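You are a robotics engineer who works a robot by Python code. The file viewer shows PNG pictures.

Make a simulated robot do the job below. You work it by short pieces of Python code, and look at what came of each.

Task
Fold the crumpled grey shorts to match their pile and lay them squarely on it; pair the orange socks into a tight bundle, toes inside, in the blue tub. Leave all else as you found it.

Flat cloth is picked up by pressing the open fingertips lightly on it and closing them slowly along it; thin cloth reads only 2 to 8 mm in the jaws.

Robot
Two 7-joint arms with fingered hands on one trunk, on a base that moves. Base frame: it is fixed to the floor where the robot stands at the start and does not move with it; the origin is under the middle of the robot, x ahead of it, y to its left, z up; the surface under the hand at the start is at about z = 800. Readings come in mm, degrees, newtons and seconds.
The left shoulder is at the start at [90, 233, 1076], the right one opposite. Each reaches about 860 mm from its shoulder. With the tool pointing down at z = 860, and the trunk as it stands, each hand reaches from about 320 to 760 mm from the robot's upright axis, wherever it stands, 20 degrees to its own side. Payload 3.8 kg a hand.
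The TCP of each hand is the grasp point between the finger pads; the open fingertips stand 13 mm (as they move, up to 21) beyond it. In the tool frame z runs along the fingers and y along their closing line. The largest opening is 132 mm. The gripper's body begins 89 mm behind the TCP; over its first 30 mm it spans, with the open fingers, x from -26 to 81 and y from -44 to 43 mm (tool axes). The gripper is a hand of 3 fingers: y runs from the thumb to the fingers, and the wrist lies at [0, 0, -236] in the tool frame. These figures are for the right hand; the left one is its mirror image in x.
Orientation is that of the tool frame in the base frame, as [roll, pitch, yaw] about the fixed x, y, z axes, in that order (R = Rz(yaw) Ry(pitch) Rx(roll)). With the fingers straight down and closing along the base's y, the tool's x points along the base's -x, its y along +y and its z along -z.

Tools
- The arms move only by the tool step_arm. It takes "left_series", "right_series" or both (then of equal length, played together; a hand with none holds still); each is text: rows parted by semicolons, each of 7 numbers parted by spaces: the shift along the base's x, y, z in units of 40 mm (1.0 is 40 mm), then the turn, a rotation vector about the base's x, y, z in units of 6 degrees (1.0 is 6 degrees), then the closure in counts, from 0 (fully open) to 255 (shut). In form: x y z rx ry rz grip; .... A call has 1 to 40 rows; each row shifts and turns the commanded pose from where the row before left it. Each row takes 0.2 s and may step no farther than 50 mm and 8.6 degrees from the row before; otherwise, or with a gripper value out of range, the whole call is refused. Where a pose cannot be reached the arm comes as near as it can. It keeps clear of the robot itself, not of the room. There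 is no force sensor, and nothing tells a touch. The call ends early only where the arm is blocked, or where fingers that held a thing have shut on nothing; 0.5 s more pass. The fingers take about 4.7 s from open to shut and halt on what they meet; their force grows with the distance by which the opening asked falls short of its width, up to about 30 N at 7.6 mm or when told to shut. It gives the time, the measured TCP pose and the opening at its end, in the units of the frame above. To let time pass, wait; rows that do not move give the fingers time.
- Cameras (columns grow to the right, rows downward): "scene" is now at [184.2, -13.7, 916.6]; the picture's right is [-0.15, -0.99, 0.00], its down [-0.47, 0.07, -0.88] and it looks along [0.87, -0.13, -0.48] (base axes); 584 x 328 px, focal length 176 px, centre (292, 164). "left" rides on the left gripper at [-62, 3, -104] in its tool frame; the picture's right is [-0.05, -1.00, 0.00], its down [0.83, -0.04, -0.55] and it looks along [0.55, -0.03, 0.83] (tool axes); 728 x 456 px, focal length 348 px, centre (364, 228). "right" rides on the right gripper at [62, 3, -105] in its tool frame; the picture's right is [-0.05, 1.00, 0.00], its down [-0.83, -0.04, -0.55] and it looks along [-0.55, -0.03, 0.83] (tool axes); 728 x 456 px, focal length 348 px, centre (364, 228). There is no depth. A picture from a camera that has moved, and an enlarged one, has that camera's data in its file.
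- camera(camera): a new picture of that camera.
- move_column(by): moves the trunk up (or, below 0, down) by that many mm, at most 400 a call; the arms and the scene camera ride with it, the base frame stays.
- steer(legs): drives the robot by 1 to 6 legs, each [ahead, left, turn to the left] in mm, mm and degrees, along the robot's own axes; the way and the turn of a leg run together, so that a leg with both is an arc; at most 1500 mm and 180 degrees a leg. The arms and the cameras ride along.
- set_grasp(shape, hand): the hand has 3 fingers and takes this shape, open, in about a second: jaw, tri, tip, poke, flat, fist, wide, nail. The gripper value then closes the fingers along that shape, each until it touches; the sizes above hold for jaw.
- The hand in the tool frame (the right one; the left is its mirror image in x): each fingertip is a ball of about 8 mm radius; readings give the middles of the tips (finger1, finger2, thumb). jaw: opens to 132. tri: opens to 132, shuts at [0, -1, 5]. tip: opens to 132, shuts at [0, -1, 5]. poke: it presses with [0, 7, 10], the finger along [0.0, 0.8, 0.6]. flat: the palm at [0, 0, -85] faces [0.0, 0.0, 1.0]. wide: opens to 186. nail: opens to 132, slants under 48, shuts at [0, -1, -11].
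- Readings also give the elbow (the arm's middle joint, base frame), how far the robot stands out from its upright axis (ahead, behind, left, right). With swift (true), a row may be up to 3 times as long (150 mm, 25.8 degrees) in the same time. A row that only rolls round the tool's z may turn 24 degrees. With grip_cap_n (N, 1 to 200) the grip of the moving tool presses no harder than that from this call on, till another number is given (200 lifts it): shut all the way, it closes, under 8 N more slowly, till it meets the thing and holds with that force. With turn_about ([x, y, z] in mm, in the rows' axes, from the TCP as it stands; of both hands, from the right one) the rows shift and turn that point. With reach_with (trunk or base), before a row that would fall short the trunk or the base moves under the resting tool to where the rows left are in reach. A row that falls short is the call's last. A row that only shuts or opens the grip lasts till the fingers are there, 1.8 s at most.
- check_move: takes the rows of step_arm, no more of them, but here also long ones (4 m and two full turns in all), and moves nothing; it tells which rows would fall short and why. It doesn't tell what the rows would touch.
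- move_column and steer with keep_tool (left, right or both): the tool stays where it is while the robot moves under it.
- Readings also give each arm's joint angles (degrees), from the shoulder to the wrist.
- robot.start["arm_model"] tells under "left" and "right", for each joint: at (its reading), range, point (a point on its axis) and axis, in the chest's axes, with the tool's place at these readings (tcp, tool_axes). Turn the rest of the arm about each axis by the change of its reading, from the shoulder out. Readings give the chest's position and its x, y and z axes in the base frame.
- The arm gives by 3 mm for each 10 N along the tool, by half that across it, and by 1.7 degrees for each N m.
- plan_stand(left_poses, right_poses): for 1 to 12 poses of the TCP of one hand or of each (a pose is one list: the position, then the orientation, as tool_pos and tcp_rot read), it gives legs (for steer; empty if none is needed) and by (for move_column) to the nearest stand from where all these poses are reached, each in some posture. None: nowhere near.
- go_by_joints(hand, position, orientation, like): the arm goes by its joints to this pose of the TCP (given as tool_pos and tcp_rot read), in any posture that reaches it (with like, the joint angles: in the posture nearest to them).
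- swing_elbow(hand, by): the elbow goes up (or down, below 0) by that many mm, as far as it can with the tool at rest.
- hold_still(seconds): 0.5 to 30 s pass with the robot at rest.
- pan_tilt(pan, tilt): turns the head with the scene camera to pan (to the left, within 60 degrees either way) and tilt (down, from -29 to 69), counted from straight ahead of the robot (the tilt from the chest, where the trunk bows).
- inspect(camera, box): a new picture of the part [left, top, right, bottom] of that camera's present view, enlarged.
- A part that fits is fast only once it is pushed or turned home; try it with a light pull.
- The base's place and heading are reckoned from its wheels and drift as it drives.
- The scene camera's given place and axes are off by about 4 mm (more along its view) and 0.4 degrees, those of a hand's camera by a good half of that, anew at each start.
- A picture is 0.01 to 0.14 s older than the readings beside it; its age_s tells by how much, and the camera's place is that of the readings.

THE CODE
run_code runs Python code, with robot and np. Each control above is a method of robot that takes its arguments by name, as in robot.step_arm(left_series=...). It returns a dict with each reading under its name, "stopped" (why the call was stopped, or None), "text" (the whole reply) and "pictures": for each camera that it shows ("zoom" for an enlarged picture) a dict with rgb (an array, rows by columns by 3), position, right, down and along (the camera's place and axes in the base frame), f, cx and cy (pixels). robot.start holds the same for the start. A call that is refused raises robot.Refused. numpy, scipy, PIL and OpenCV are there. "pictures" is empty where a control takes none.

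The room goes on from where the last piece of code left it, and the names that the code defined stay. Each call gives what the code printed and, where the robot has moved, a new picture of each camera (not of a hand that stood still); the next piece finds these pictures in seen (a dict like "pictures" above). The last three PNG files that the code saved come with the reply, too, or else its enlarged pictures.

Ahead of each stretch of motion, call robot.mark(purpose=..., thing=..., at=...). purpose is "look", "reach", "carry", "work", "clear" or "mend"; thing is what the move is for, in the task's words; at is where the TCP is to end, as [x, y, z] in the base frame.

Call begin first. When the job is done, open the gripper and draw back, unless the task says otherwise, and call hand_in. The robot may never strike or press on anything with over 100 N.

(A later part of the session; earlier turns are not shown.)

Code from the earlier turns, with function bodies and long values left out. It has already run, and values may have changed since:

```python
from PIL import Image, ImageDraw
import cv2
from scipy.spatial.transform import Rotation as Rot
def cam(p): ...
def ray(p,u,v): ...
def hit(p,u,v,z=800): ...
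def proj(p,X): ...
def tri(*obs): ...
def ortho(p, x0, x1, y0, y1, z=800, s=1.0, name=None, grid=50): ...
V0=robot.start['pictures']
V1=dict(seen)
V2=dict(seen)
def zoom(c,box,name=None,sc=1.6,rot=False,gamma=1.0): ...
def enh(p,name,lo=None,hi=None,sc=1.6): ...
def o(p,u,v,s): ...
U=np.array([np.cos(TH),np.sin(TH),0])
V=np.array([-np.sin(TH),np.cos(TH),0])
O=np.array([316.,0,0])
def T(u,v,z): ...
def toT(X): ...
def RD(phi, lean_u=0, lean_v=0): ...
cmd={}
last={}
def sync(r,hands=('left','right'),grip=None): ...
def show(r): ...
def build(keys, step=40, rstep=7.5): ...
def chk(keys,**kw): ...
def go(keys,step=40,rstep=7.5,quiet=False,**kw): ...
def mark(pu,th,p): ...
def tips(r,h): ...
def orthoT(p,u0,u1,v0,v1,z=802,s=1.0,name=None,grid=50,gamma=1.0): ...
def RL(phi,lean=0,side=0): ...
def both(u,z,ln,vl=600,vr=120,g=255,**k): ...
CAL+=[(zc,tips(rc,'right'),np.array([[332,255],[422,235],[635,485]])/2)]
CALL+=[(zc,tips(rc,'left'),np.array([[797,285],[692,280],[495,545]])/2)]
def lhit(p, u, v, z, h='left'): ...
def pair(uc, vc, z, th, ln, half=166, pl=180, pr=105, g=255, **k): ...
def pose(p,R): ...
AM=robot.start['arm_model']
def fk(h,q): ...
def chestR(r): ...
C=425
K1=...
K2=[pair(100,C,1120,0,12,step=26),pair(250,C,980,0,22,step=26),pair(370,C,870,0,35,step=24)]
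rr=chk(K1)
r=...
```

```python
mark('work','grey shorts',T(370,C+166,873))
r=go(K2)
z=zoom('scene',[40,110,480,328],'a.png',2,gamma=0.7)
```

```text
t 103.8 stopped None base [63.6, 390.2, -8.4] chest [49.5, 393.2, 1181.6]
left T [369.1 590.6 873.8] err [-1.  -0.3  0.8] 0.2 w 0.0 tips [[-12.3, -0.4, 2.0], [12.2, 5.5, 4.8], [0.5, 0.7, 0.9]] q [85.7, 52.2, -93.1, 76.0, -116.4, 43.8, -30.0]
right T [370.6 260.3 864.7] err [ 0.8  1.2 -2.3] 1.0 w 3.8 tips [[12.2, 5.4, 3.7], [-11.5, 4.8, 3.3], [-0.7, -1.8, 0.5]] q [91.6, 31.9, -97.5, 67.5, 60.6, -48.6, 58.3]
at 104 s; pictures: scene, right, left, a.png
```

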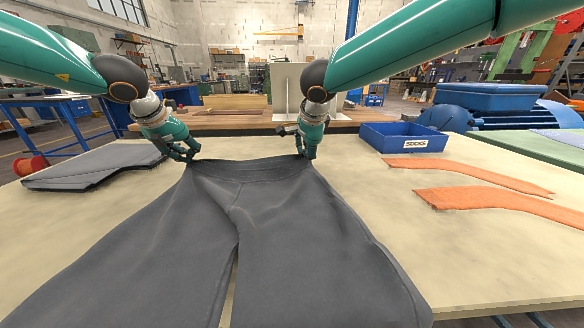

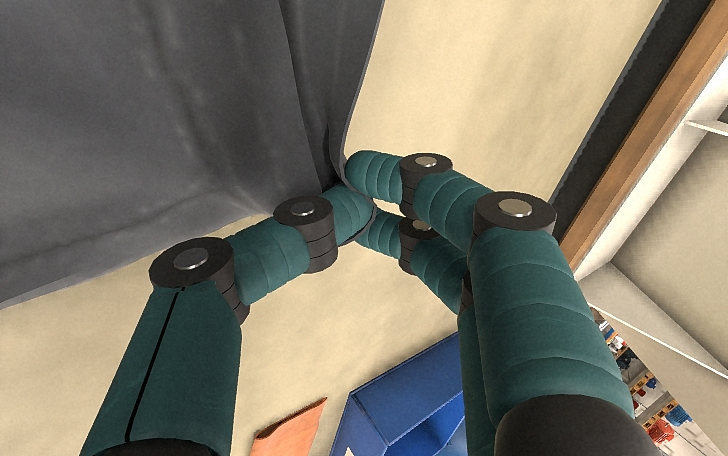

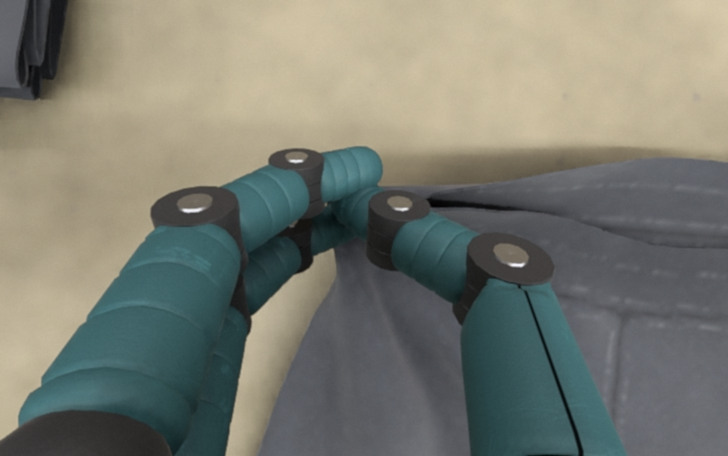

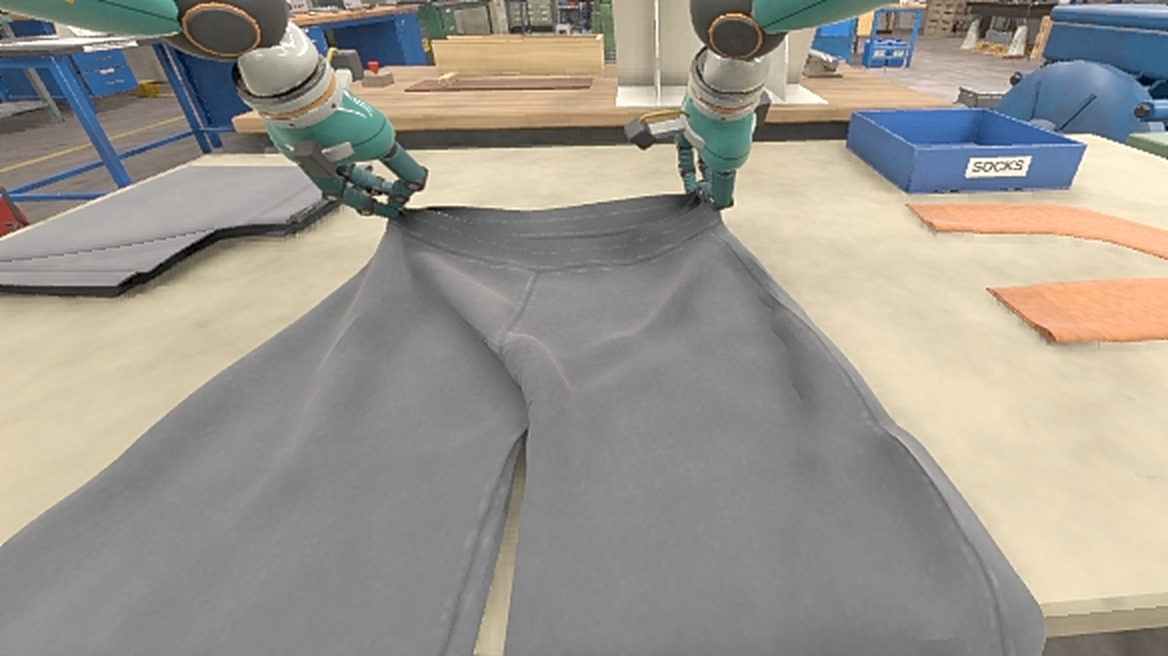

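```python
def steer(legs,**kw):
    global r
    r=robot.steer(legs=legs,**kw);sync(r);show(r)
    b=r['robot x, y, heading'];print('base T',toT([b[0],b[1],0]).round(),round(b[2]+8.1,1))
    return r
mark('work','grey shorts',T(510,C+166,830))
r=steer([[140,0,0]])
cl=toT(cmd['left'][0]);cr=toT(cmd['right'][0])
r=go([dict(left=(T(cl[0]+12,cl[1]+2,828),RD(180,28),255),right=(T(cr[0]+12,cr[1]-2,826),RD(105,25),255),step=15)])
r=robot.pan_tilt(pan=12,tilt=52)
orthoT(r['pictures']['scene'],-60,640,0,900,z=805,s=1.2,name='a.png',gamma=0.7,grid=50)
```

```text
t 106.1 stopped None base [202.5, 368.0, -8.3] chest [186.1, 372.4, 1181.7]
left T [507.7 589.6 874.2] err [0. 0. 0.] 0.0 w 0.0 tips [[-12.3, -0.4, 2.0], [12.2, 5.5, 4.8], [0.5, 0.7, 0.9]] q [85.7, 52.1, -93.1, 76.0, -116.4, 43.7, -29.9]
right T [509.4 259.9 865.4] err [0. 0. 0.] 0.0 w 3.8 tips [[12.2, 5.4, 3.7], [-11.5, 4.8, 3.3], [-0.7, -1.8, 0.5]] q [91.6, 31.9, -97.5, 67.5, 60.6, -48.5, 58.3]
base T [-164.  348.    0.] -0.2
t 107.3 stopped None base [202.7, 367.9, -8.3] chest [187.0, 372.1, 1181.7]
left T [520.3 591.9 827.9] err [ 0.6  0.2 -0.1] 0.3 w 0.0 tips [[-12.3, -0.4, 2.0], [12.2, 5.5, 4.8], [0.5, 0.7, 0.9]] q [82.7, 43.8, -91.9, 59.4, -103.2, 44.3, -46.0]
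right T [522.1 257.6 825.6] err [ 0.7 -0.3 -0.4] 0.3 w 3.8 tips [[12.2, 5.4, 3.7], [-11.5, 4.8, 3.3], [-0.7, -1.8, 0.5]] q [87.4, 21.5, -91.7, 42.3, 79.5, -51.5, 31.4]
Traceback (most recent call last):
  File "code40", line 12, in <module>
    orthoT(r['pictures']['scene'],-60,640,0,900,z=805,s=1.2,name='a.png',gamma=0.7,grid=50)
           ~~~~~~~~~~~~~^^^^^^^^^
KeyError: 'scene'
at 109 s; pictures: scene, right, left
```

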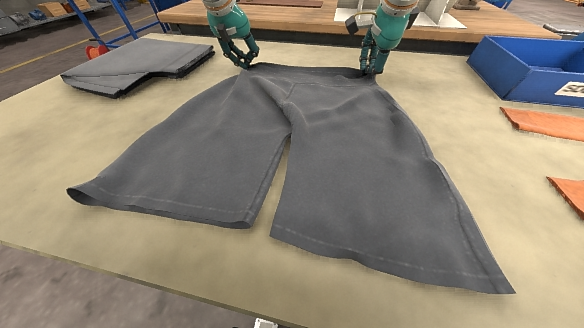

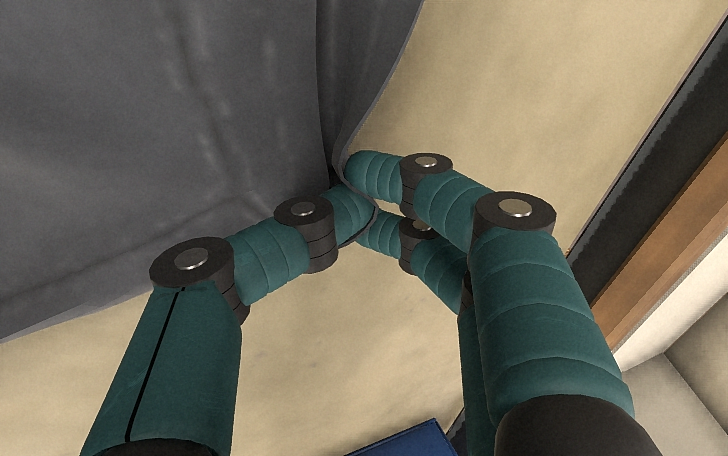

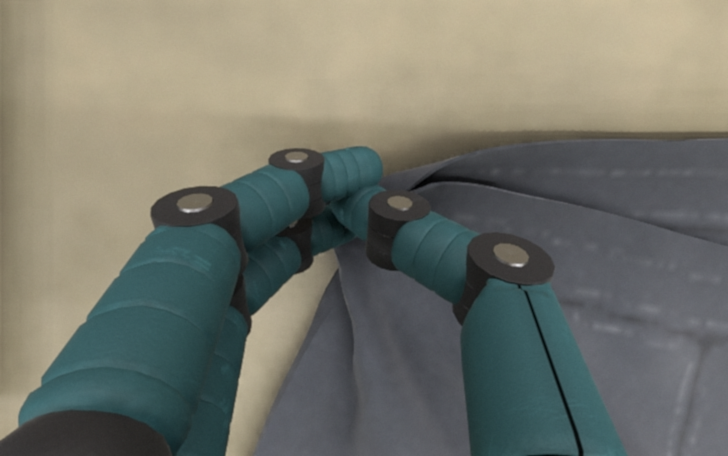

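```python
from scipy.optimize import least_squares
def fix(p,x):
    q=dict(p);M=np.array([p['right'],p['down'],p['along']]).T
    q['position']=np.array(p['position'])+M@x[:3];M2=M@Rot.from_rotvec(np.radians(x[3:6])).as_matrix()
    q['right'],q['down'],q['along']=M2.T;return q
def resid(x):
    out=[]
    for L,off in((CAL,x[6:9]),(CALL,x[9:12])):
        for p,X,uv in L:
            u,a=proj(fix(p,x),X+off);out+=list(((u-uv)*a[:,None]/p['f']).ravel()/1.5)
    out+=list(x[:3]/4)+list(x[3:6]/0.4)+list(x[6:]/2.5)
    return np.array(out)
sol=least_squares(resid,np.zeros(12));XS=sol.x;print(XS.round(2),np.abs(sol.fun[:-12]).max())
def sc(box=None):
    p=robot.camera(camera='scene')['pictures']['scene'] if box is None else robot.inspect(camera='scene',box=box)['pictures']['zoom']
    return fix(p,XS)
S=sc()
def mosaic(u0,u1,v0,v1,z=804,s=1.2,name='a.png',gamma=0.7,grid=50,n=3):
    H=int((u1-u0)*s);W=int((v1-v0)*s)
    uu,vv=np.meshgrid(u1-np.arange(H)/s,v1-np.arange(W)/s,indexing='ij')
    X=O+uu[...,None]*U+vv[...,None]*V+np.array([0,0,z])
    p0=sc();uv0,a0=proj(p0,X);ok=(a0>1)&(uv0[...,0]>=0)&(uv0[...,0]<584)&(uv0[...,1]>=0)&(uv0[...,1]<328)
    out=np.zeros((H,W,3),np.uint8);tiles=[p0]
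    bw,bh=584/n,328/n
    for i in range(n):
        for j in range(n):
            if (ok&(uv0[...,0]>=i*bw)&(uv0[...,0]<(i+1)*bw)&(uv0[...,1]>=j*bh)&(uv0[...,1]<(j+1)*bh)).sum()>50:
                tiles.append(sc([int(i*bw),int(j*bh),int((i+1)*bw),int((j+1)*bh)]))
    for k,p in enumerate(tiles):
        uv,a=proj(p,X);m=(a>1)&(uv[...,0]>=0)&(uv[...,0]<583)&(uv[...,1]>=0)&(uv[...,1]<327)
        im=cv2.remap(np.ascontiguousarray(p['rgb']).astype(np.uint8),uv[...,0].astype(np.float32),uv[...,1].astype(np.float32),cv2.INTER_LINEAR).astype(float)
        if k and m.any(): im*=base[m].mean(0)/im[m].mean(0)
        if k==0: base=im.copy()
        out[m]=np.clip(im[m],0,255)
    out=(255*(out/255.)**gamma).astype(np.uint8)
    I=Image.fromarray(out);d=ImageDraw.Draw(I,'RGBA')
    for x in range(int(np.ceil(u0/grid)*grid),int(u1),grid):
        d.line([(0,(u1-x)*s),(W,(u1-x)*s)],fill=(0,0,255,45));d.text((2,(u1-x)*s),str(x),fill=(255,0,0,255))
    for y in range(int(np.ceil(v0/grid)*grid),int(v1),grid):
        d.line([((v1-y)*s,0),((v1-y)*s,H)],fill=(0,0,255,45));d.text(((v1-y)*s+1,2),str(y),fill=(255,0,0,255))
    I.save(name);return I
mosaic(-40,660,0,1100,s=1.15)
z=zoom('scene',[150,30,450,190],'b.png',2,gamma=0.6)
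```

```text
[ 6.41 -0.3  -0.26  0.21 -0.02  0.52  3.13  1.59  2.68 -0.62  0.68 -2.8 ] 1.1430257481660788
at 109 s; pictures: a.png, b.png
```

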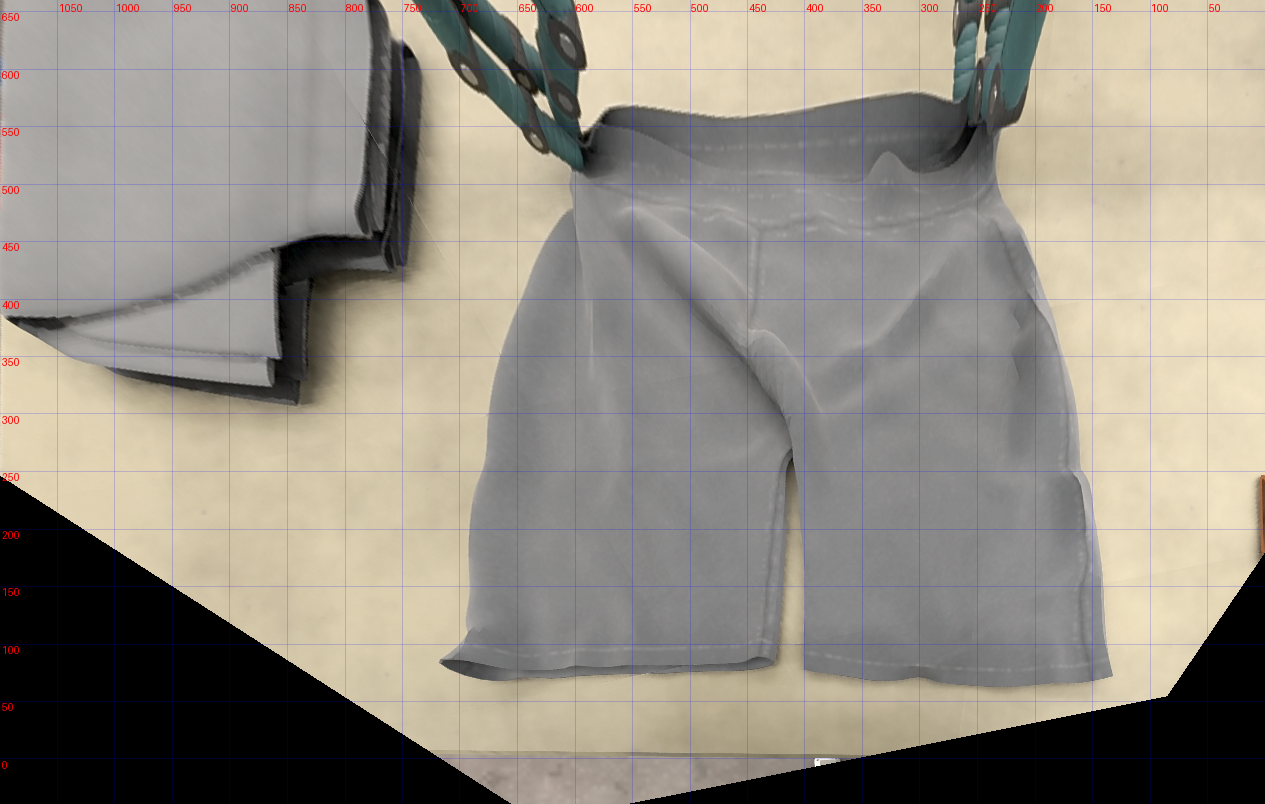

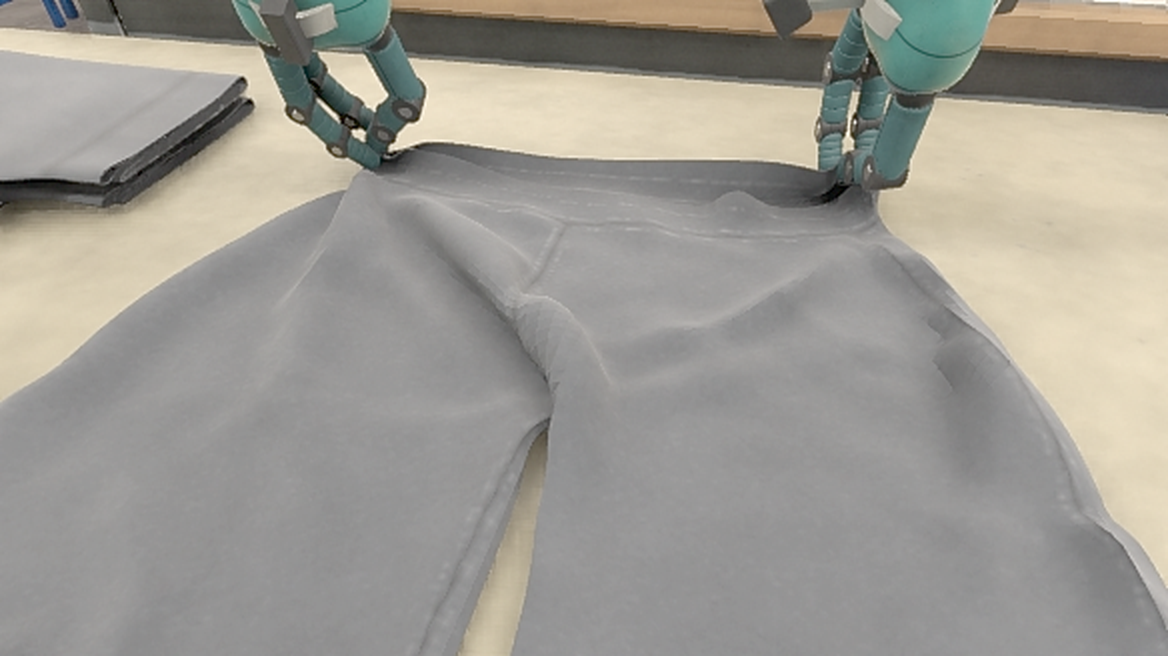

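```python
print('leg foot',toT(hit(V2['scene'],197,293,0)),toT(hit(V1['scene'],188,241,0)),toT(tri((V2['scene'],197,293),(V1['scene'],188,241))[0]))
print('right foot',toT(hit(V0['scene'],455,326,0)))
Image.fromarray(V2['scene']['rgb'][150:328,90:400].astype(np.uint8)).resize((1240,712),Image.LANCZOS).save('a.png')
Image.fromarray(V1['left']['rgb'].astype(np.uint8)).resize((1165,730),Image.LANCZOS).save('b.png')
for a in [(420,200),(480,205),(430,305),(505,305)]:
    print(a,[hit(V1['left'],*a,zz).round() for zz in (100,300,500)])
print(tri((V0['left'],425,252),(V1['left'],418,225)),tri((V0['left'],430,323),(V1['left'],428,305)))
```

```text
leg foot [  42.46676468 1068.39269076    0.        ] [  44.01955908 1075.86398957    0.        ] [  39.9260724  1055.15219222   21.        ]
right foot [ 177.32654566 -694.21502475    0.        ]
(420, 200) [array([-37.,  22., 100.]), array([ 72.,  67., 300.]), array([180., 112., 500.])]
(480, 205) [array([ -45., -206.,  100.]), array([  64., -121.,  300.]), array([174., -35., 500.])]
(430, 305) [array([-577., -106.,  100.]), array([-373.,  -38.,  300.]), array([-169.,   30.,  500.])]
(505, 305) [array([-559., -450.,  100.]), array([-359., -321.,  300.]), array([-158., -193.,  500.])]
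(array([ 91.6, 100.4, 473.3]), array([0.2, 0.2])) (array([-690.2, -128. ,  -10. ]), array([5., 5.]))
at 109 s; pictures: a.png, b.png
```

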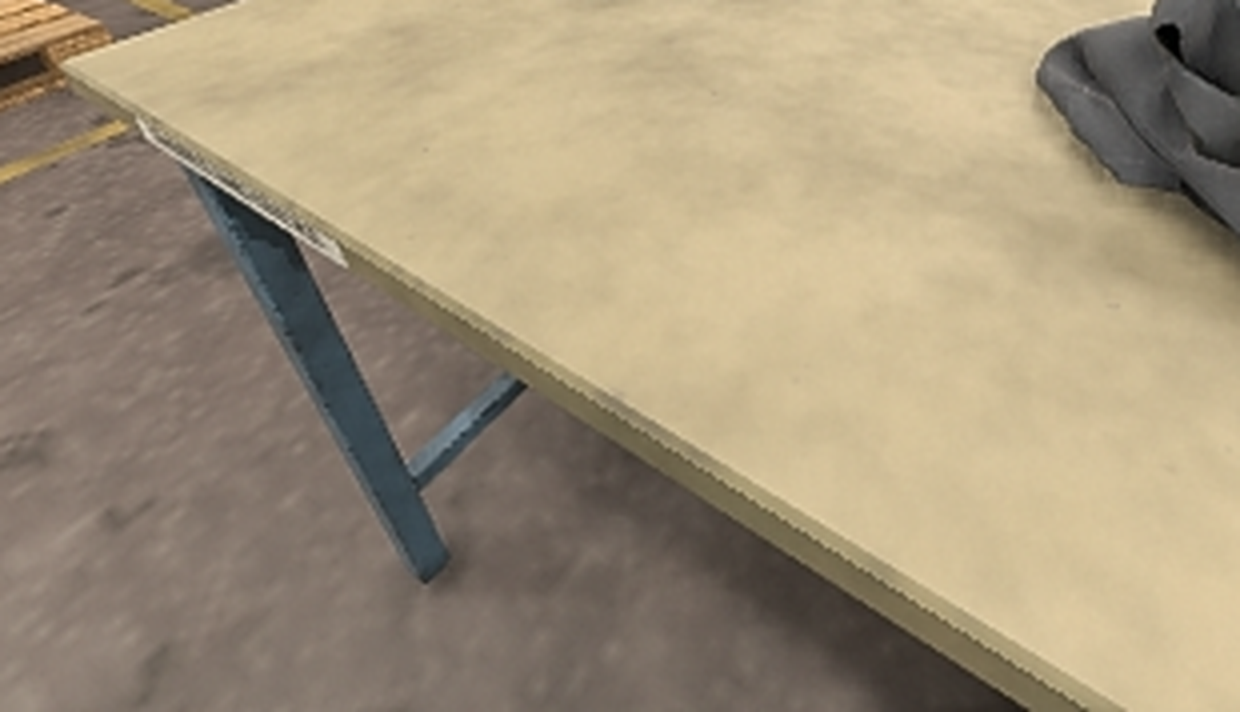

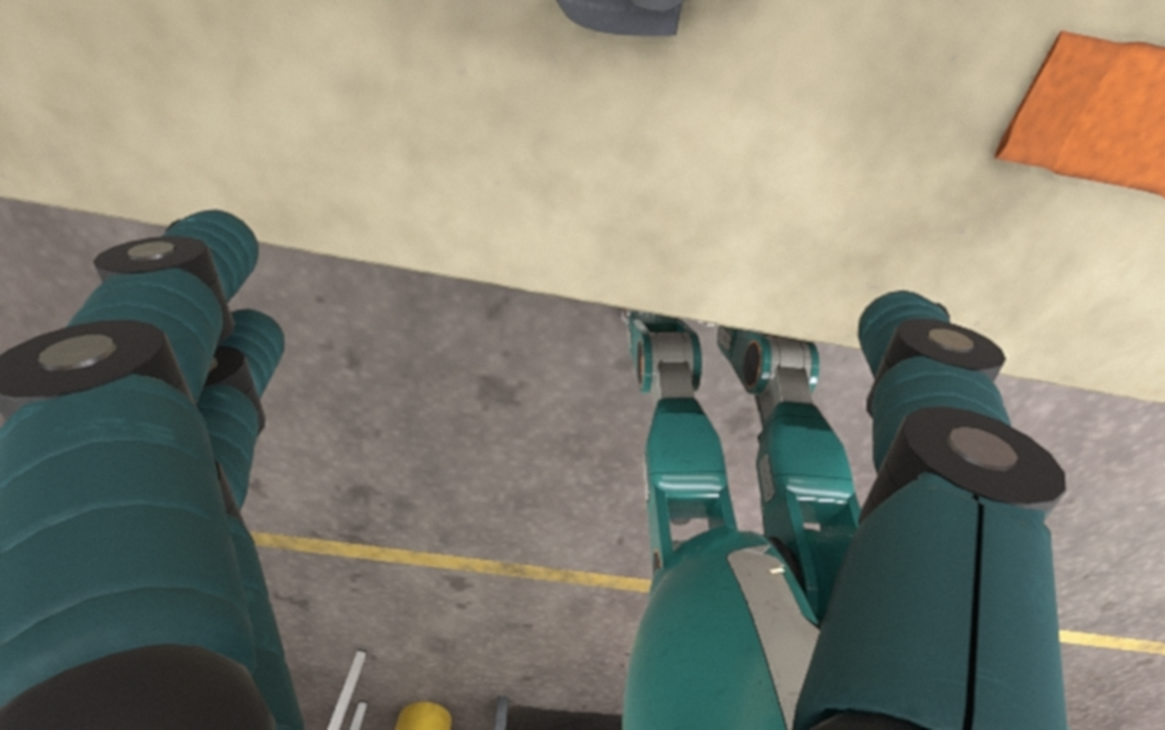

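```python
def baseT():
    b=last['robot x, y, heading'];return toT([b[0],b[1],0])[:2],b[2]+8.1
def rel(p,R,newb,newyaw):
    # pose to take now so that, riding along to the new stand, it becomes (p,R)
    b,y=baseT();Q=Rot.from_euler('z',y-newyaw,degrees=True)
    return T(*b,0)+Q.apply(p-T(*newb,0)),Q*R
def legto(newb,newyaw):
    b,y=baseT();d=np.array(newb,float)-b;dy=newyaw-y;a=np.radians(y+dy/2);h=np.radians(dy/2)
    k=h/np.sin(h) if abs(h)>1e-6 else 1
    return [float(k*(d[0]*np.cos(a)+d[1]*np.sin(a))),float(k*(-d[0]*np.sin(a)+d[1]*np.cos(a))),float(dy)]
NB,NY=(-172,400),-30
pl,Rl=rel(T(505,245,955),RD(180,10,4),NB,NY);pr,Rr=rel(T(95,150,955),RD(180,0,4),NB,NY)
print(toT(pl),toT(pr),legto(NB,NY))
cl=toT(cmd['left'][0]);cr=toT(cmd['right'][0])
K0=[dict(left=(T(cl[0],cl[1]+2,822),None,205),right=(T(cr[0],cr[1]-2,820),None,205),n=2),dict(left=(None,None,205),right=(None,None,205),n=4),
    dict(left=(T(cl[0]+2,cl[1]+6,875),RD(182,25),190),right=(T(cr[0]+14,cr[1]-2,875),RD(105,25),190),step=14)]
K1=[dict(left=(pl,Rl,150),right=(pr,Rr,150))]
chk(K0+K1+[dict(right=(pr-[0,0,145],None,None))],rstep=8.4)
```

```text
[500.50093224 550.21332044 955.        ] [191.92962266 264.01627835 955.        ] [-21.434614963686162, 48.40980580680307, -29.799999999999997]
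28 rows: every row is in reach
left fingertips at the last pose, as now bent (base frame): [[901.0, 478.0, 955.0], [877.0, 475.0, 948.0], [890.0, 474.0, 954.0]]
right fingertips at the last pose, as now bent (base frame): [[531.0, 234.0, 808.0], [553.0, 243.0, 808.0], [544.0, 232.0, 810.0]]
at 109 s; pictures: scene
```

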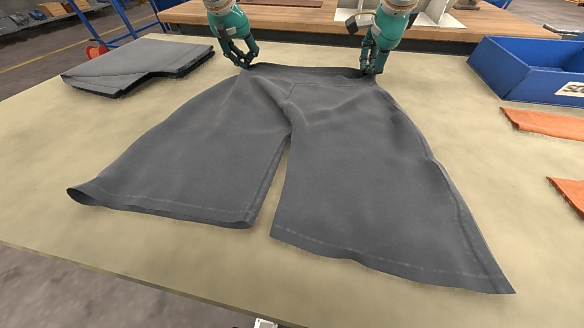

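```python
mark('clear','grey shorts',T(cl[0]+2,cl[1]+6,875))
r=go(K0)
mosaic(-40,660,0,1100,s=1.15)
z=zoom('scene',[200,30,420,150],'b.png',2,gamma=0.6)
```

```text
t 111.3 stopped None base [202.7, 367.9, -8.3] chest [186.9, 372.2, 1181.6]
left T [521.4 598.3 874.6] err [-0.2  0.8 -0.4] 0.3 w 33.0 tips [[-12.4, 24.7, 5.4], [11.0, 25.0, 5.1], [0.5, -25.4, 4.1]] q [86.3, 46.0, -89.2, 59.2, -96.7, 51.4, -50.8]
right T [535.8 256.5 875.2] err [0.5 0.5 0.2] 0.1 w 32.6 tips [[11.8, 24.4, 5.9], [-12.0, 25.7, 5.7], [-0.4, -26.3, 4.0]] q [90.8, 22.5, -88.1, 40.8, 81.5, -56.1, 27.4]
at 111 s; pictures: scene, right, left, a.png, b.png
```

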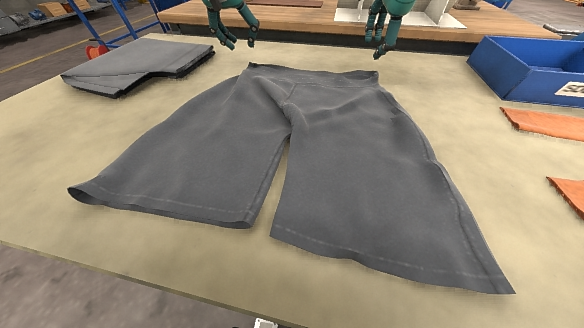

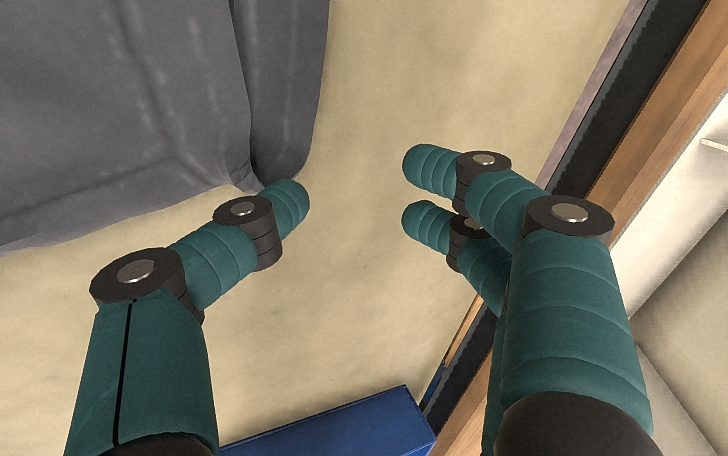

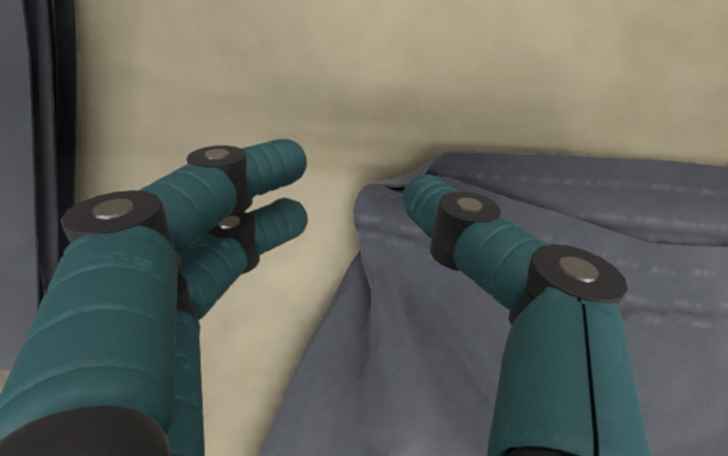

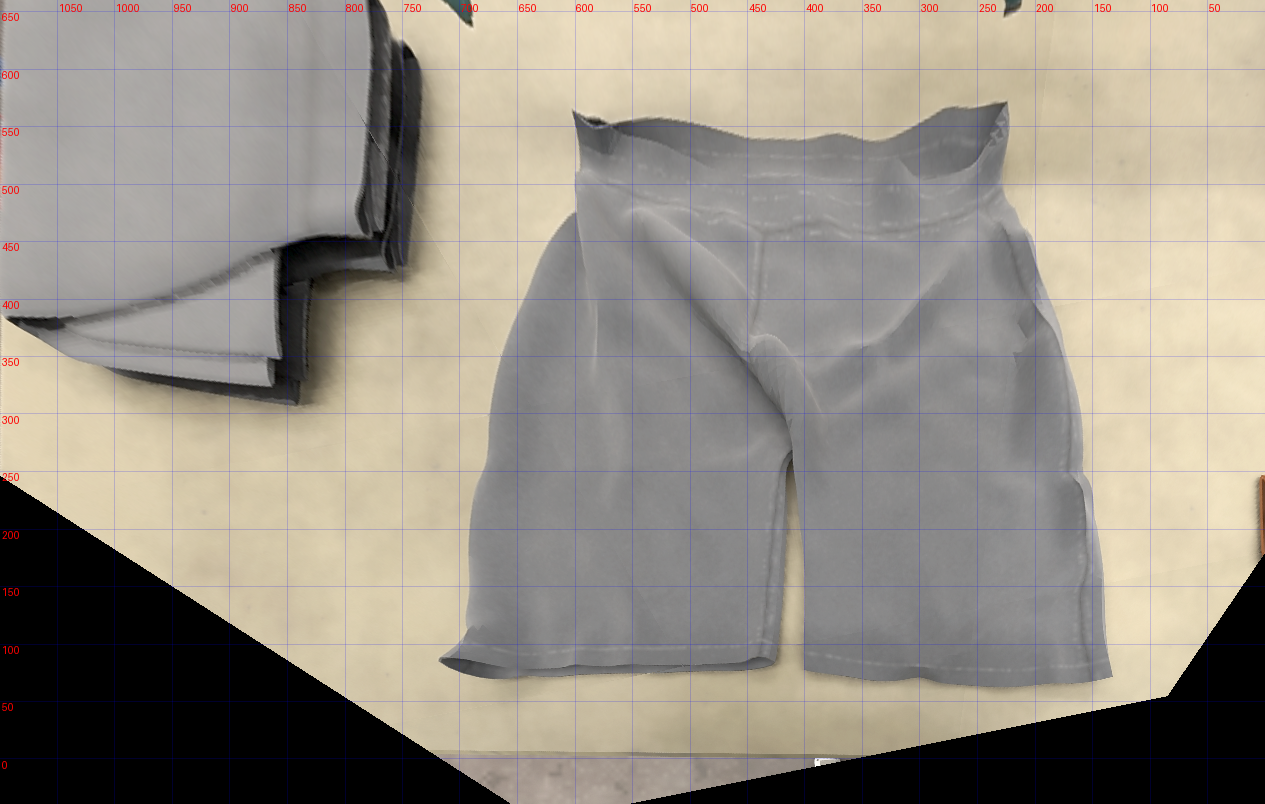

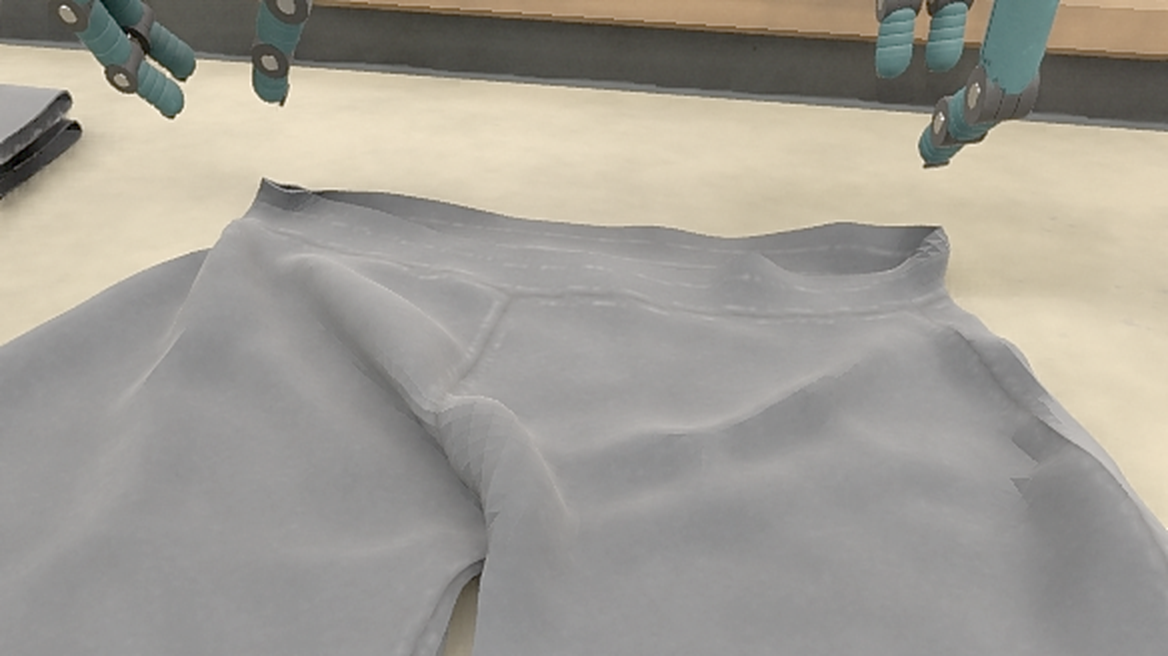

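```python
mark('reach','grey shorts',T(95,150,895))
r=go(K1,rstep=8.4,quiet=True)
r=steer([legto(NB,NY)])
r=robot.move_column(by=-60);sync(r);show(r)
print(r['trunk travel left (down, up)'],r['chest axes'])
```

```text
t 116.3 stopped None base [201.9, 423.4, -38.9] chest [190.4, 431.0, 1181.3]
left T [502.8 235.5 954.8] err [0. 0. 0.] 0.0 w 53.6 tips [[-12.6, 35.1, 5.1], [11.7, 34.7, 5.6], [-0.6, -36.1, 3.7]] q [97.8, 28.0, -88.1, 31.0, -86.2, 81.9, -37.1]
right T [ 91.1 145.  955. ] err [0. 0. 0.] 0.0 w 53.4 tips [[12.0, 35.4, 6.9], [-11.4, 35.1, 4.9], [0.3, -36.3, 4.2]] q [101.1, 54.3, -88.0, 119.2, 98.9, -72.2, -36.3]
base T [-173.  403.    0.] -30.8
t 117.6 stopped None base [201.9, 423.6, -39.0] chest [222.3, 405.6, 1120.9]
left T [503.3 236.1 897.5] err [0. 0. 0.] 0.0 w 53.6 tips [[-12.6, 35.1, 5.1], [11.7, 34.7, 5.6], [-0.6, -36.1, 3.7]] q [107.8, 45.0, -81.1, 59.2, -94.1, 85.4, -22.1]
right T [ 90.7 145.  896.6] err [0. 0. 0.] 0.0 w 53.4 tips [[12.0, 35.4, 6.9], [-11.4, 35.1, 4.9], [0.3, -36.3, 4.2]] q [93.0, 54.7, -61.7, 128.1, 90.7, -92.6, -26.8]
[-419.0, 63.0] [[0.7255, -0.5865, -0.3602], [0.6287, 0.7776, 0.0001], [0.28, -0.2266, 0.9329]]
at 118 s; pictures: scene, right, left
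```

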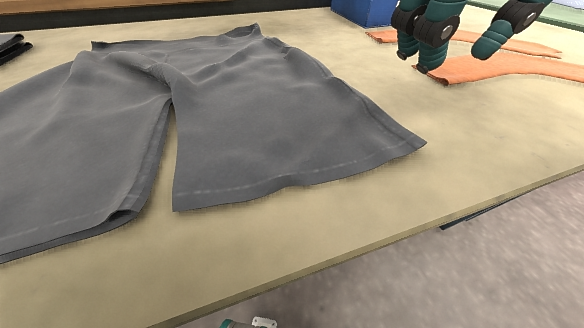

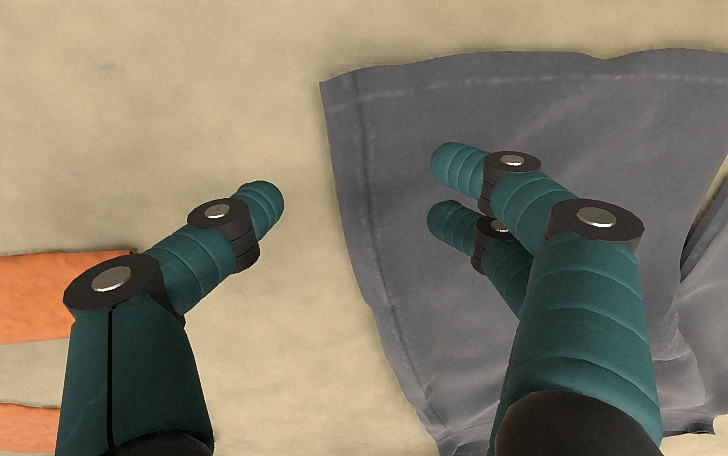

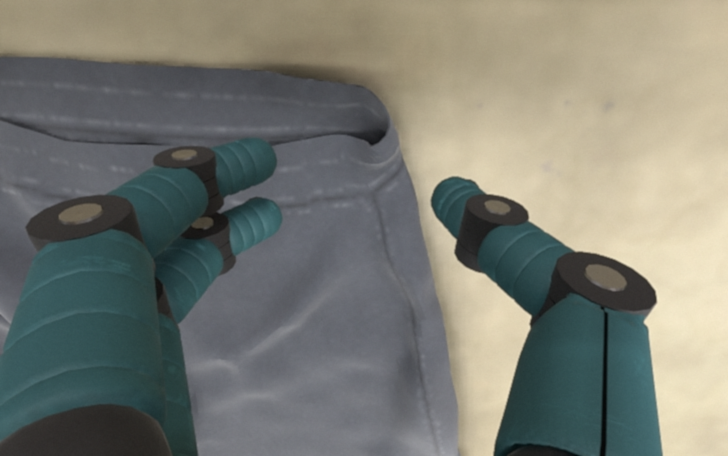

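```python
V7=dict(seen)
def hfix(p,h):
    off={'left':(2.2,2.5),'right':(3.5,1.0)}[h]
    q=dict(p);q['position']=np.array(p['position'])+np.array(p['right'])*off[0]+np.array(p['down'])*off[1];return q
orthoT(hfix(V7['left'],'left'),400,600,150,420,z=812,s=3.5,name='a.png',gamma=0.7,grid=25)
orthoT(hfix(V7['right'],'right'),20,260,60,440,z=802,s=3,name='b.png',gamma=0.7,grid=25)
z=zoom('scene',[200,5,310,67],'c.png',2,gamma=0.6)
```

```text
at 118 s; pictures: a.png, b.png, c.png
```

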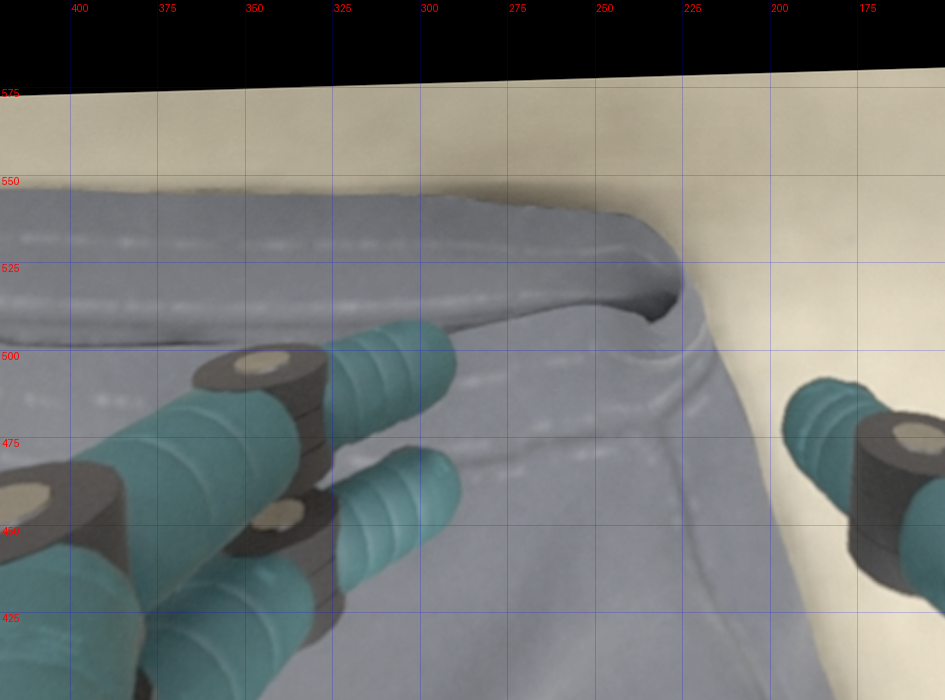

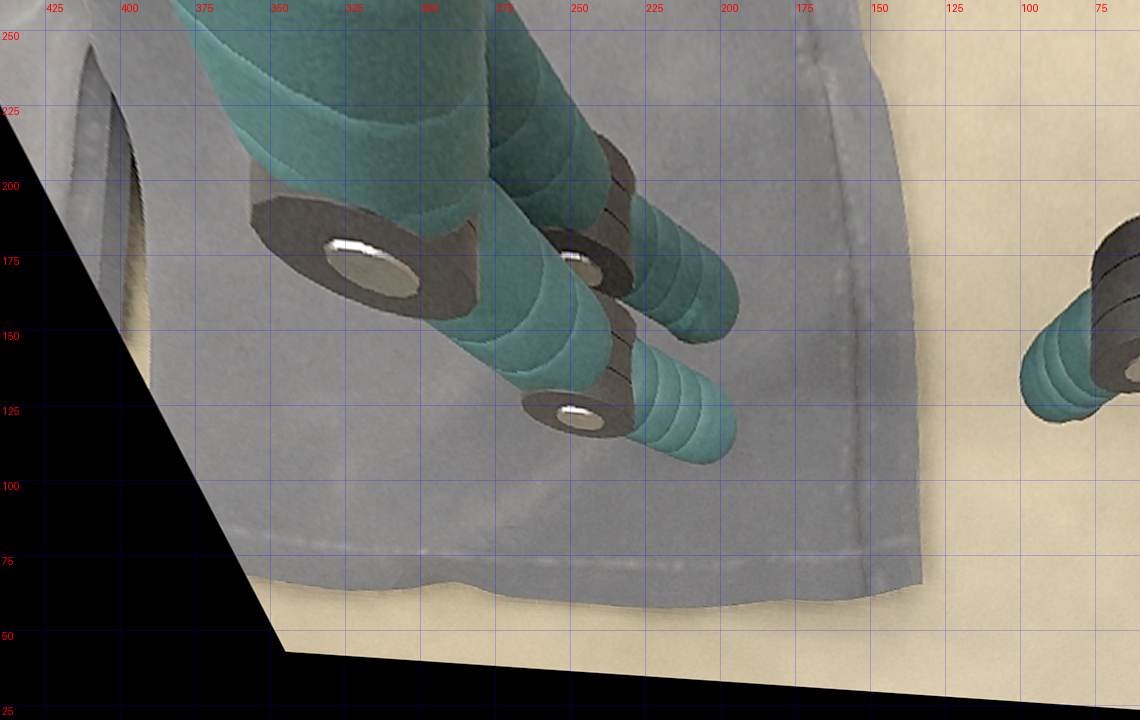

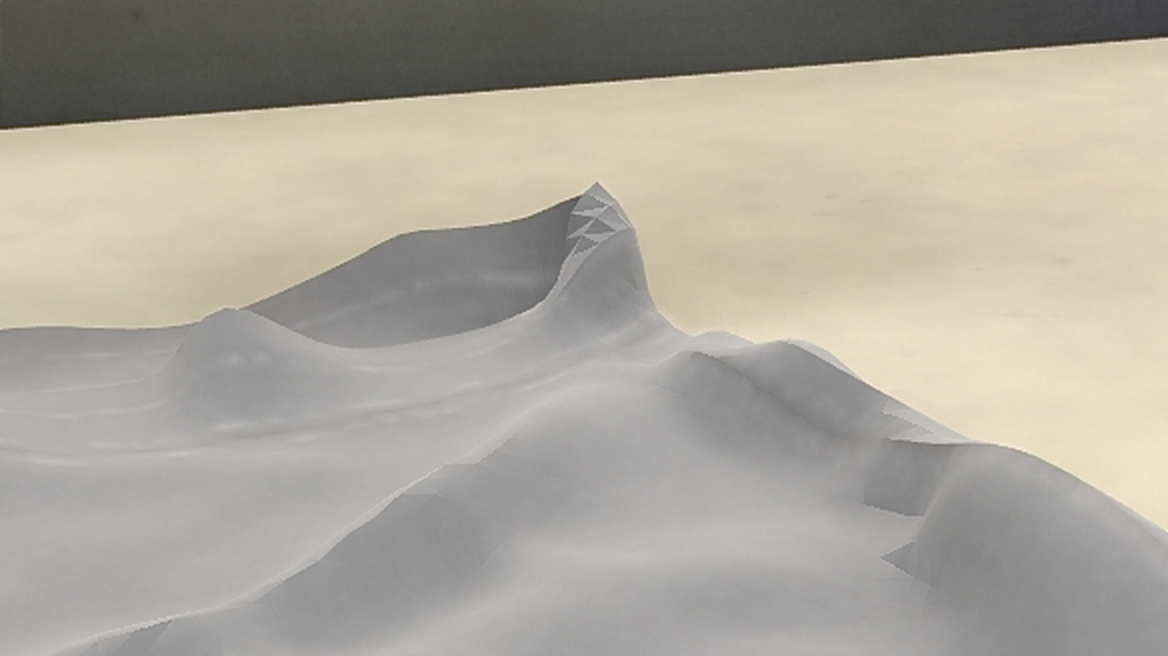

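```python
mark('reach','grey shorts',T(88,137,813))
r=go([dict(left=(T(497,219,845),RD(176,3,5),150),right=(T(88,136,840),RD(178,0,5),150),step=25),dict(left=(T(497,220,818.5),None,150),right=(T(88,137,813),None,150),n=3)])
z=zoom('scene',[340,60,540,190],'a.png',2,gamma=0.6)
z=zoom('scene',[200,5,310,67],'b.png',2,gamma=0.6)
```

```text
t 119.2 stopped None base [201.9, 423.6, -39.0] chest [221.9, 405.9, 1121.2]
left T [496.1 218.6 820.1] err [-1.1 -1.3  1.6] 0.5 w 53.6 tips [[-12.6, 35.1, 5.1], [11.7, 34.7, 5.6], [-0.6, -36.1, 3.7]] q [102.4, 33.0, -80.7, 38.5, -90.7, 83.4, -35.7]
right T [ 87.8 136.3 813.1] err [-0.3 -0.6  0.1] 0.2 w 53.6 tips [[12.0, 35.4, 6.9], [-11.4, 35.1, 4.9], [0.3, -36.3, 4.2]] q [83.3, 54.2, -67.6, 126.0, 78.6, -86.3, -30.2]
at 119 s; pictures: scene, right, left, a.png, b.png
```

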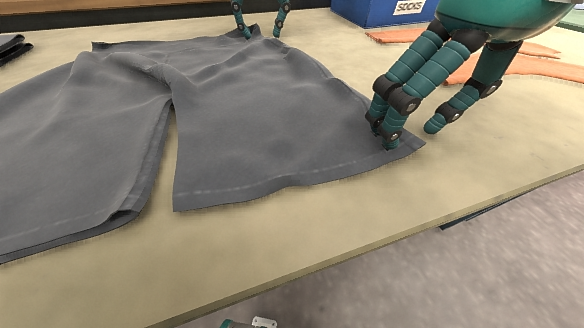

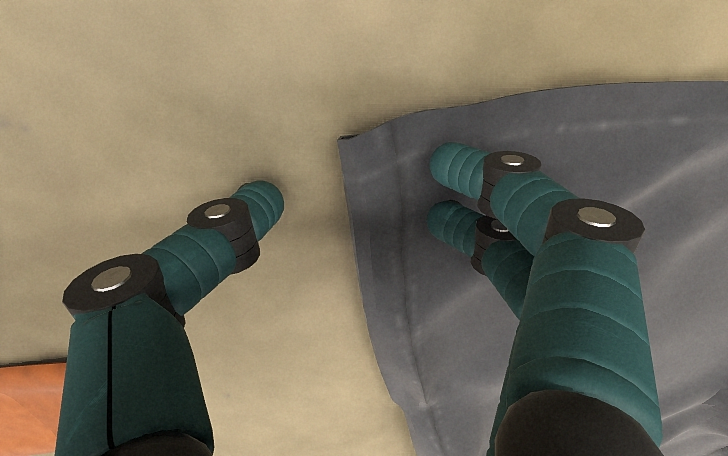

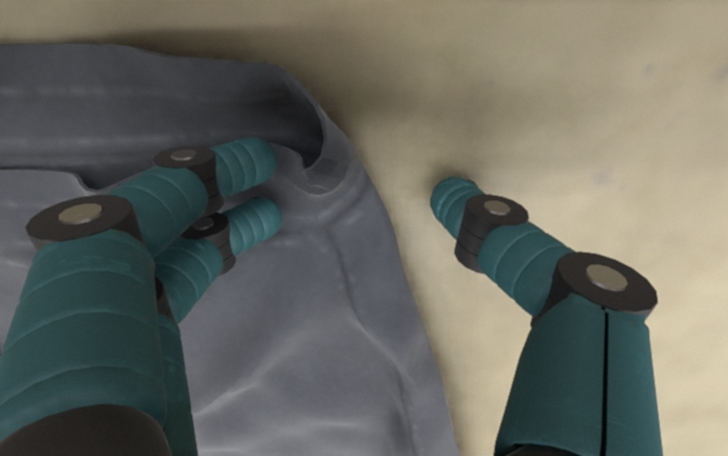

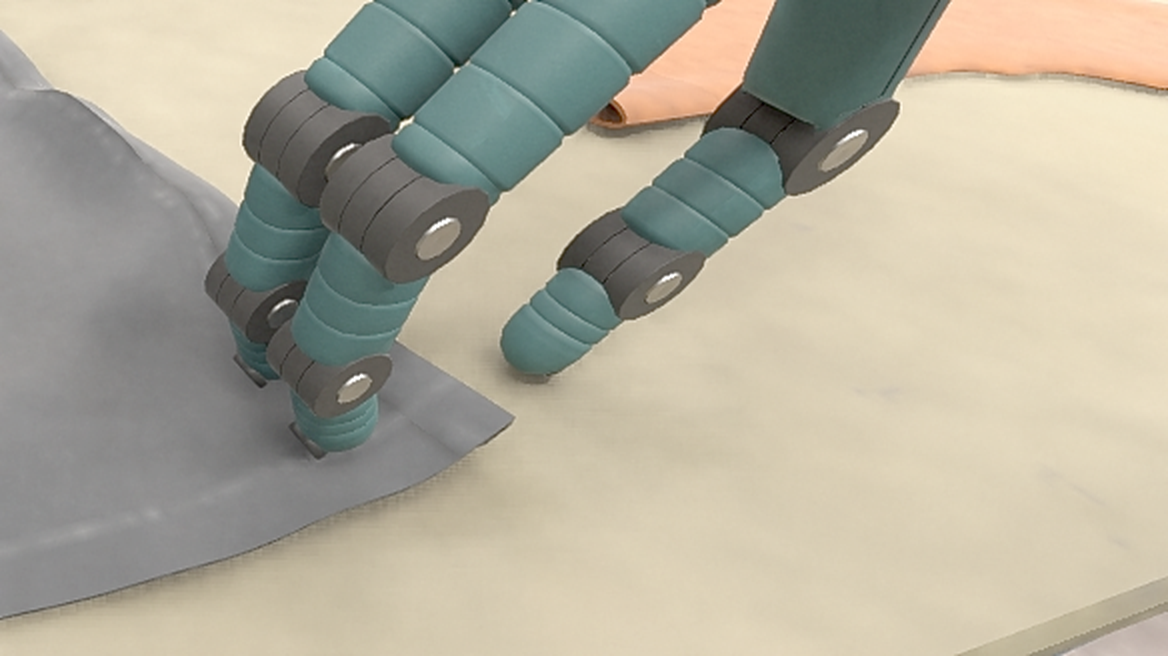

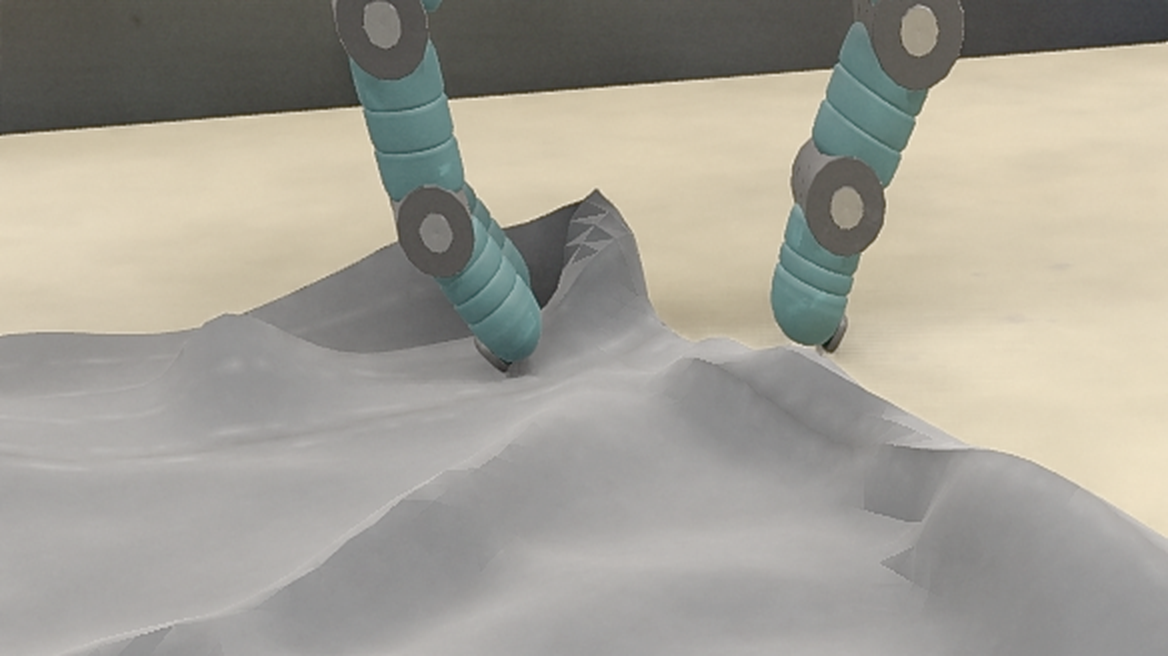

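```python
r=go([dict(left=(T(498,221,817),None,150),right=(T(88,138,810),None,150),n=2)])
r=go([dict(left=(T(499,238,812.5),RD(176,3,8),255),right=(T(89,155,806),RD(178,0,8),255),n=11,ramp=True),dict(left=(None,None,255),right=(None,None,255),n=1)])
z=zoom('scene',[340,80,500,180],'a.png',2,gamma=0.6)
z=zoom('scene',[200,5,310,67],'b.png',2,gamma=0.6)
```

```text
t 119.8 stopped None base [201.9, 423.6, -39.0] chest [221.3, 406.2, 1121.2]
left T [496.2 218.7 819.4] err [-2.1 -2.   2.4] 0.9 w 54.2 tips [[-12.6, 35.1, 5.1], [11.7, 34.7, 5.6], [-0.6, -36.1, 3.7]] q [102.3, 33.2, -80.6, 38.8, -90.6, 83.1, -35.7]
right T [ 87.8 137.2 812.4] err [-0.3 -0.7  2.4] 0.5 w 54.2 tips [[12.0, 35.4, 6.9], [-11.4, 35.1, 4.9], [0.3, -36.3, 4.2]] q [83.4, 53.8, -67.8, 126.0, 78.2, -86.7, -29.8]
t 122.6 stopped None base [201.9, 423.6, -39.0] chest [221.3, 406.0, 1121.1]
left T [497.9 235.7 815.1] err [-1.5 -2.1  2.6] 0.1 w 11.5 tips [[-12.4, 7.0, 2.0], [12.2, 7.5, 1.8], [-0.9, -4.9, -0.4]] q [102.2, 33.3, -82.1, 38.8, -91.6, 85.1, -35.6]
right T [ 89.1 154.5 807.6] err [ 0.  -0.5  1.6] 0.2 w 9.9 tips [[11.8, 6.7, 1.9], [-11.5, 7.1, 2.2], [0.1, -4.2, -0.2]] q [82.0, 52.7, -67.2, 125.6, 78.5, -84.3, -29.9]
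at 123 s; pictures: scene, right, left, a.png, b.png
```

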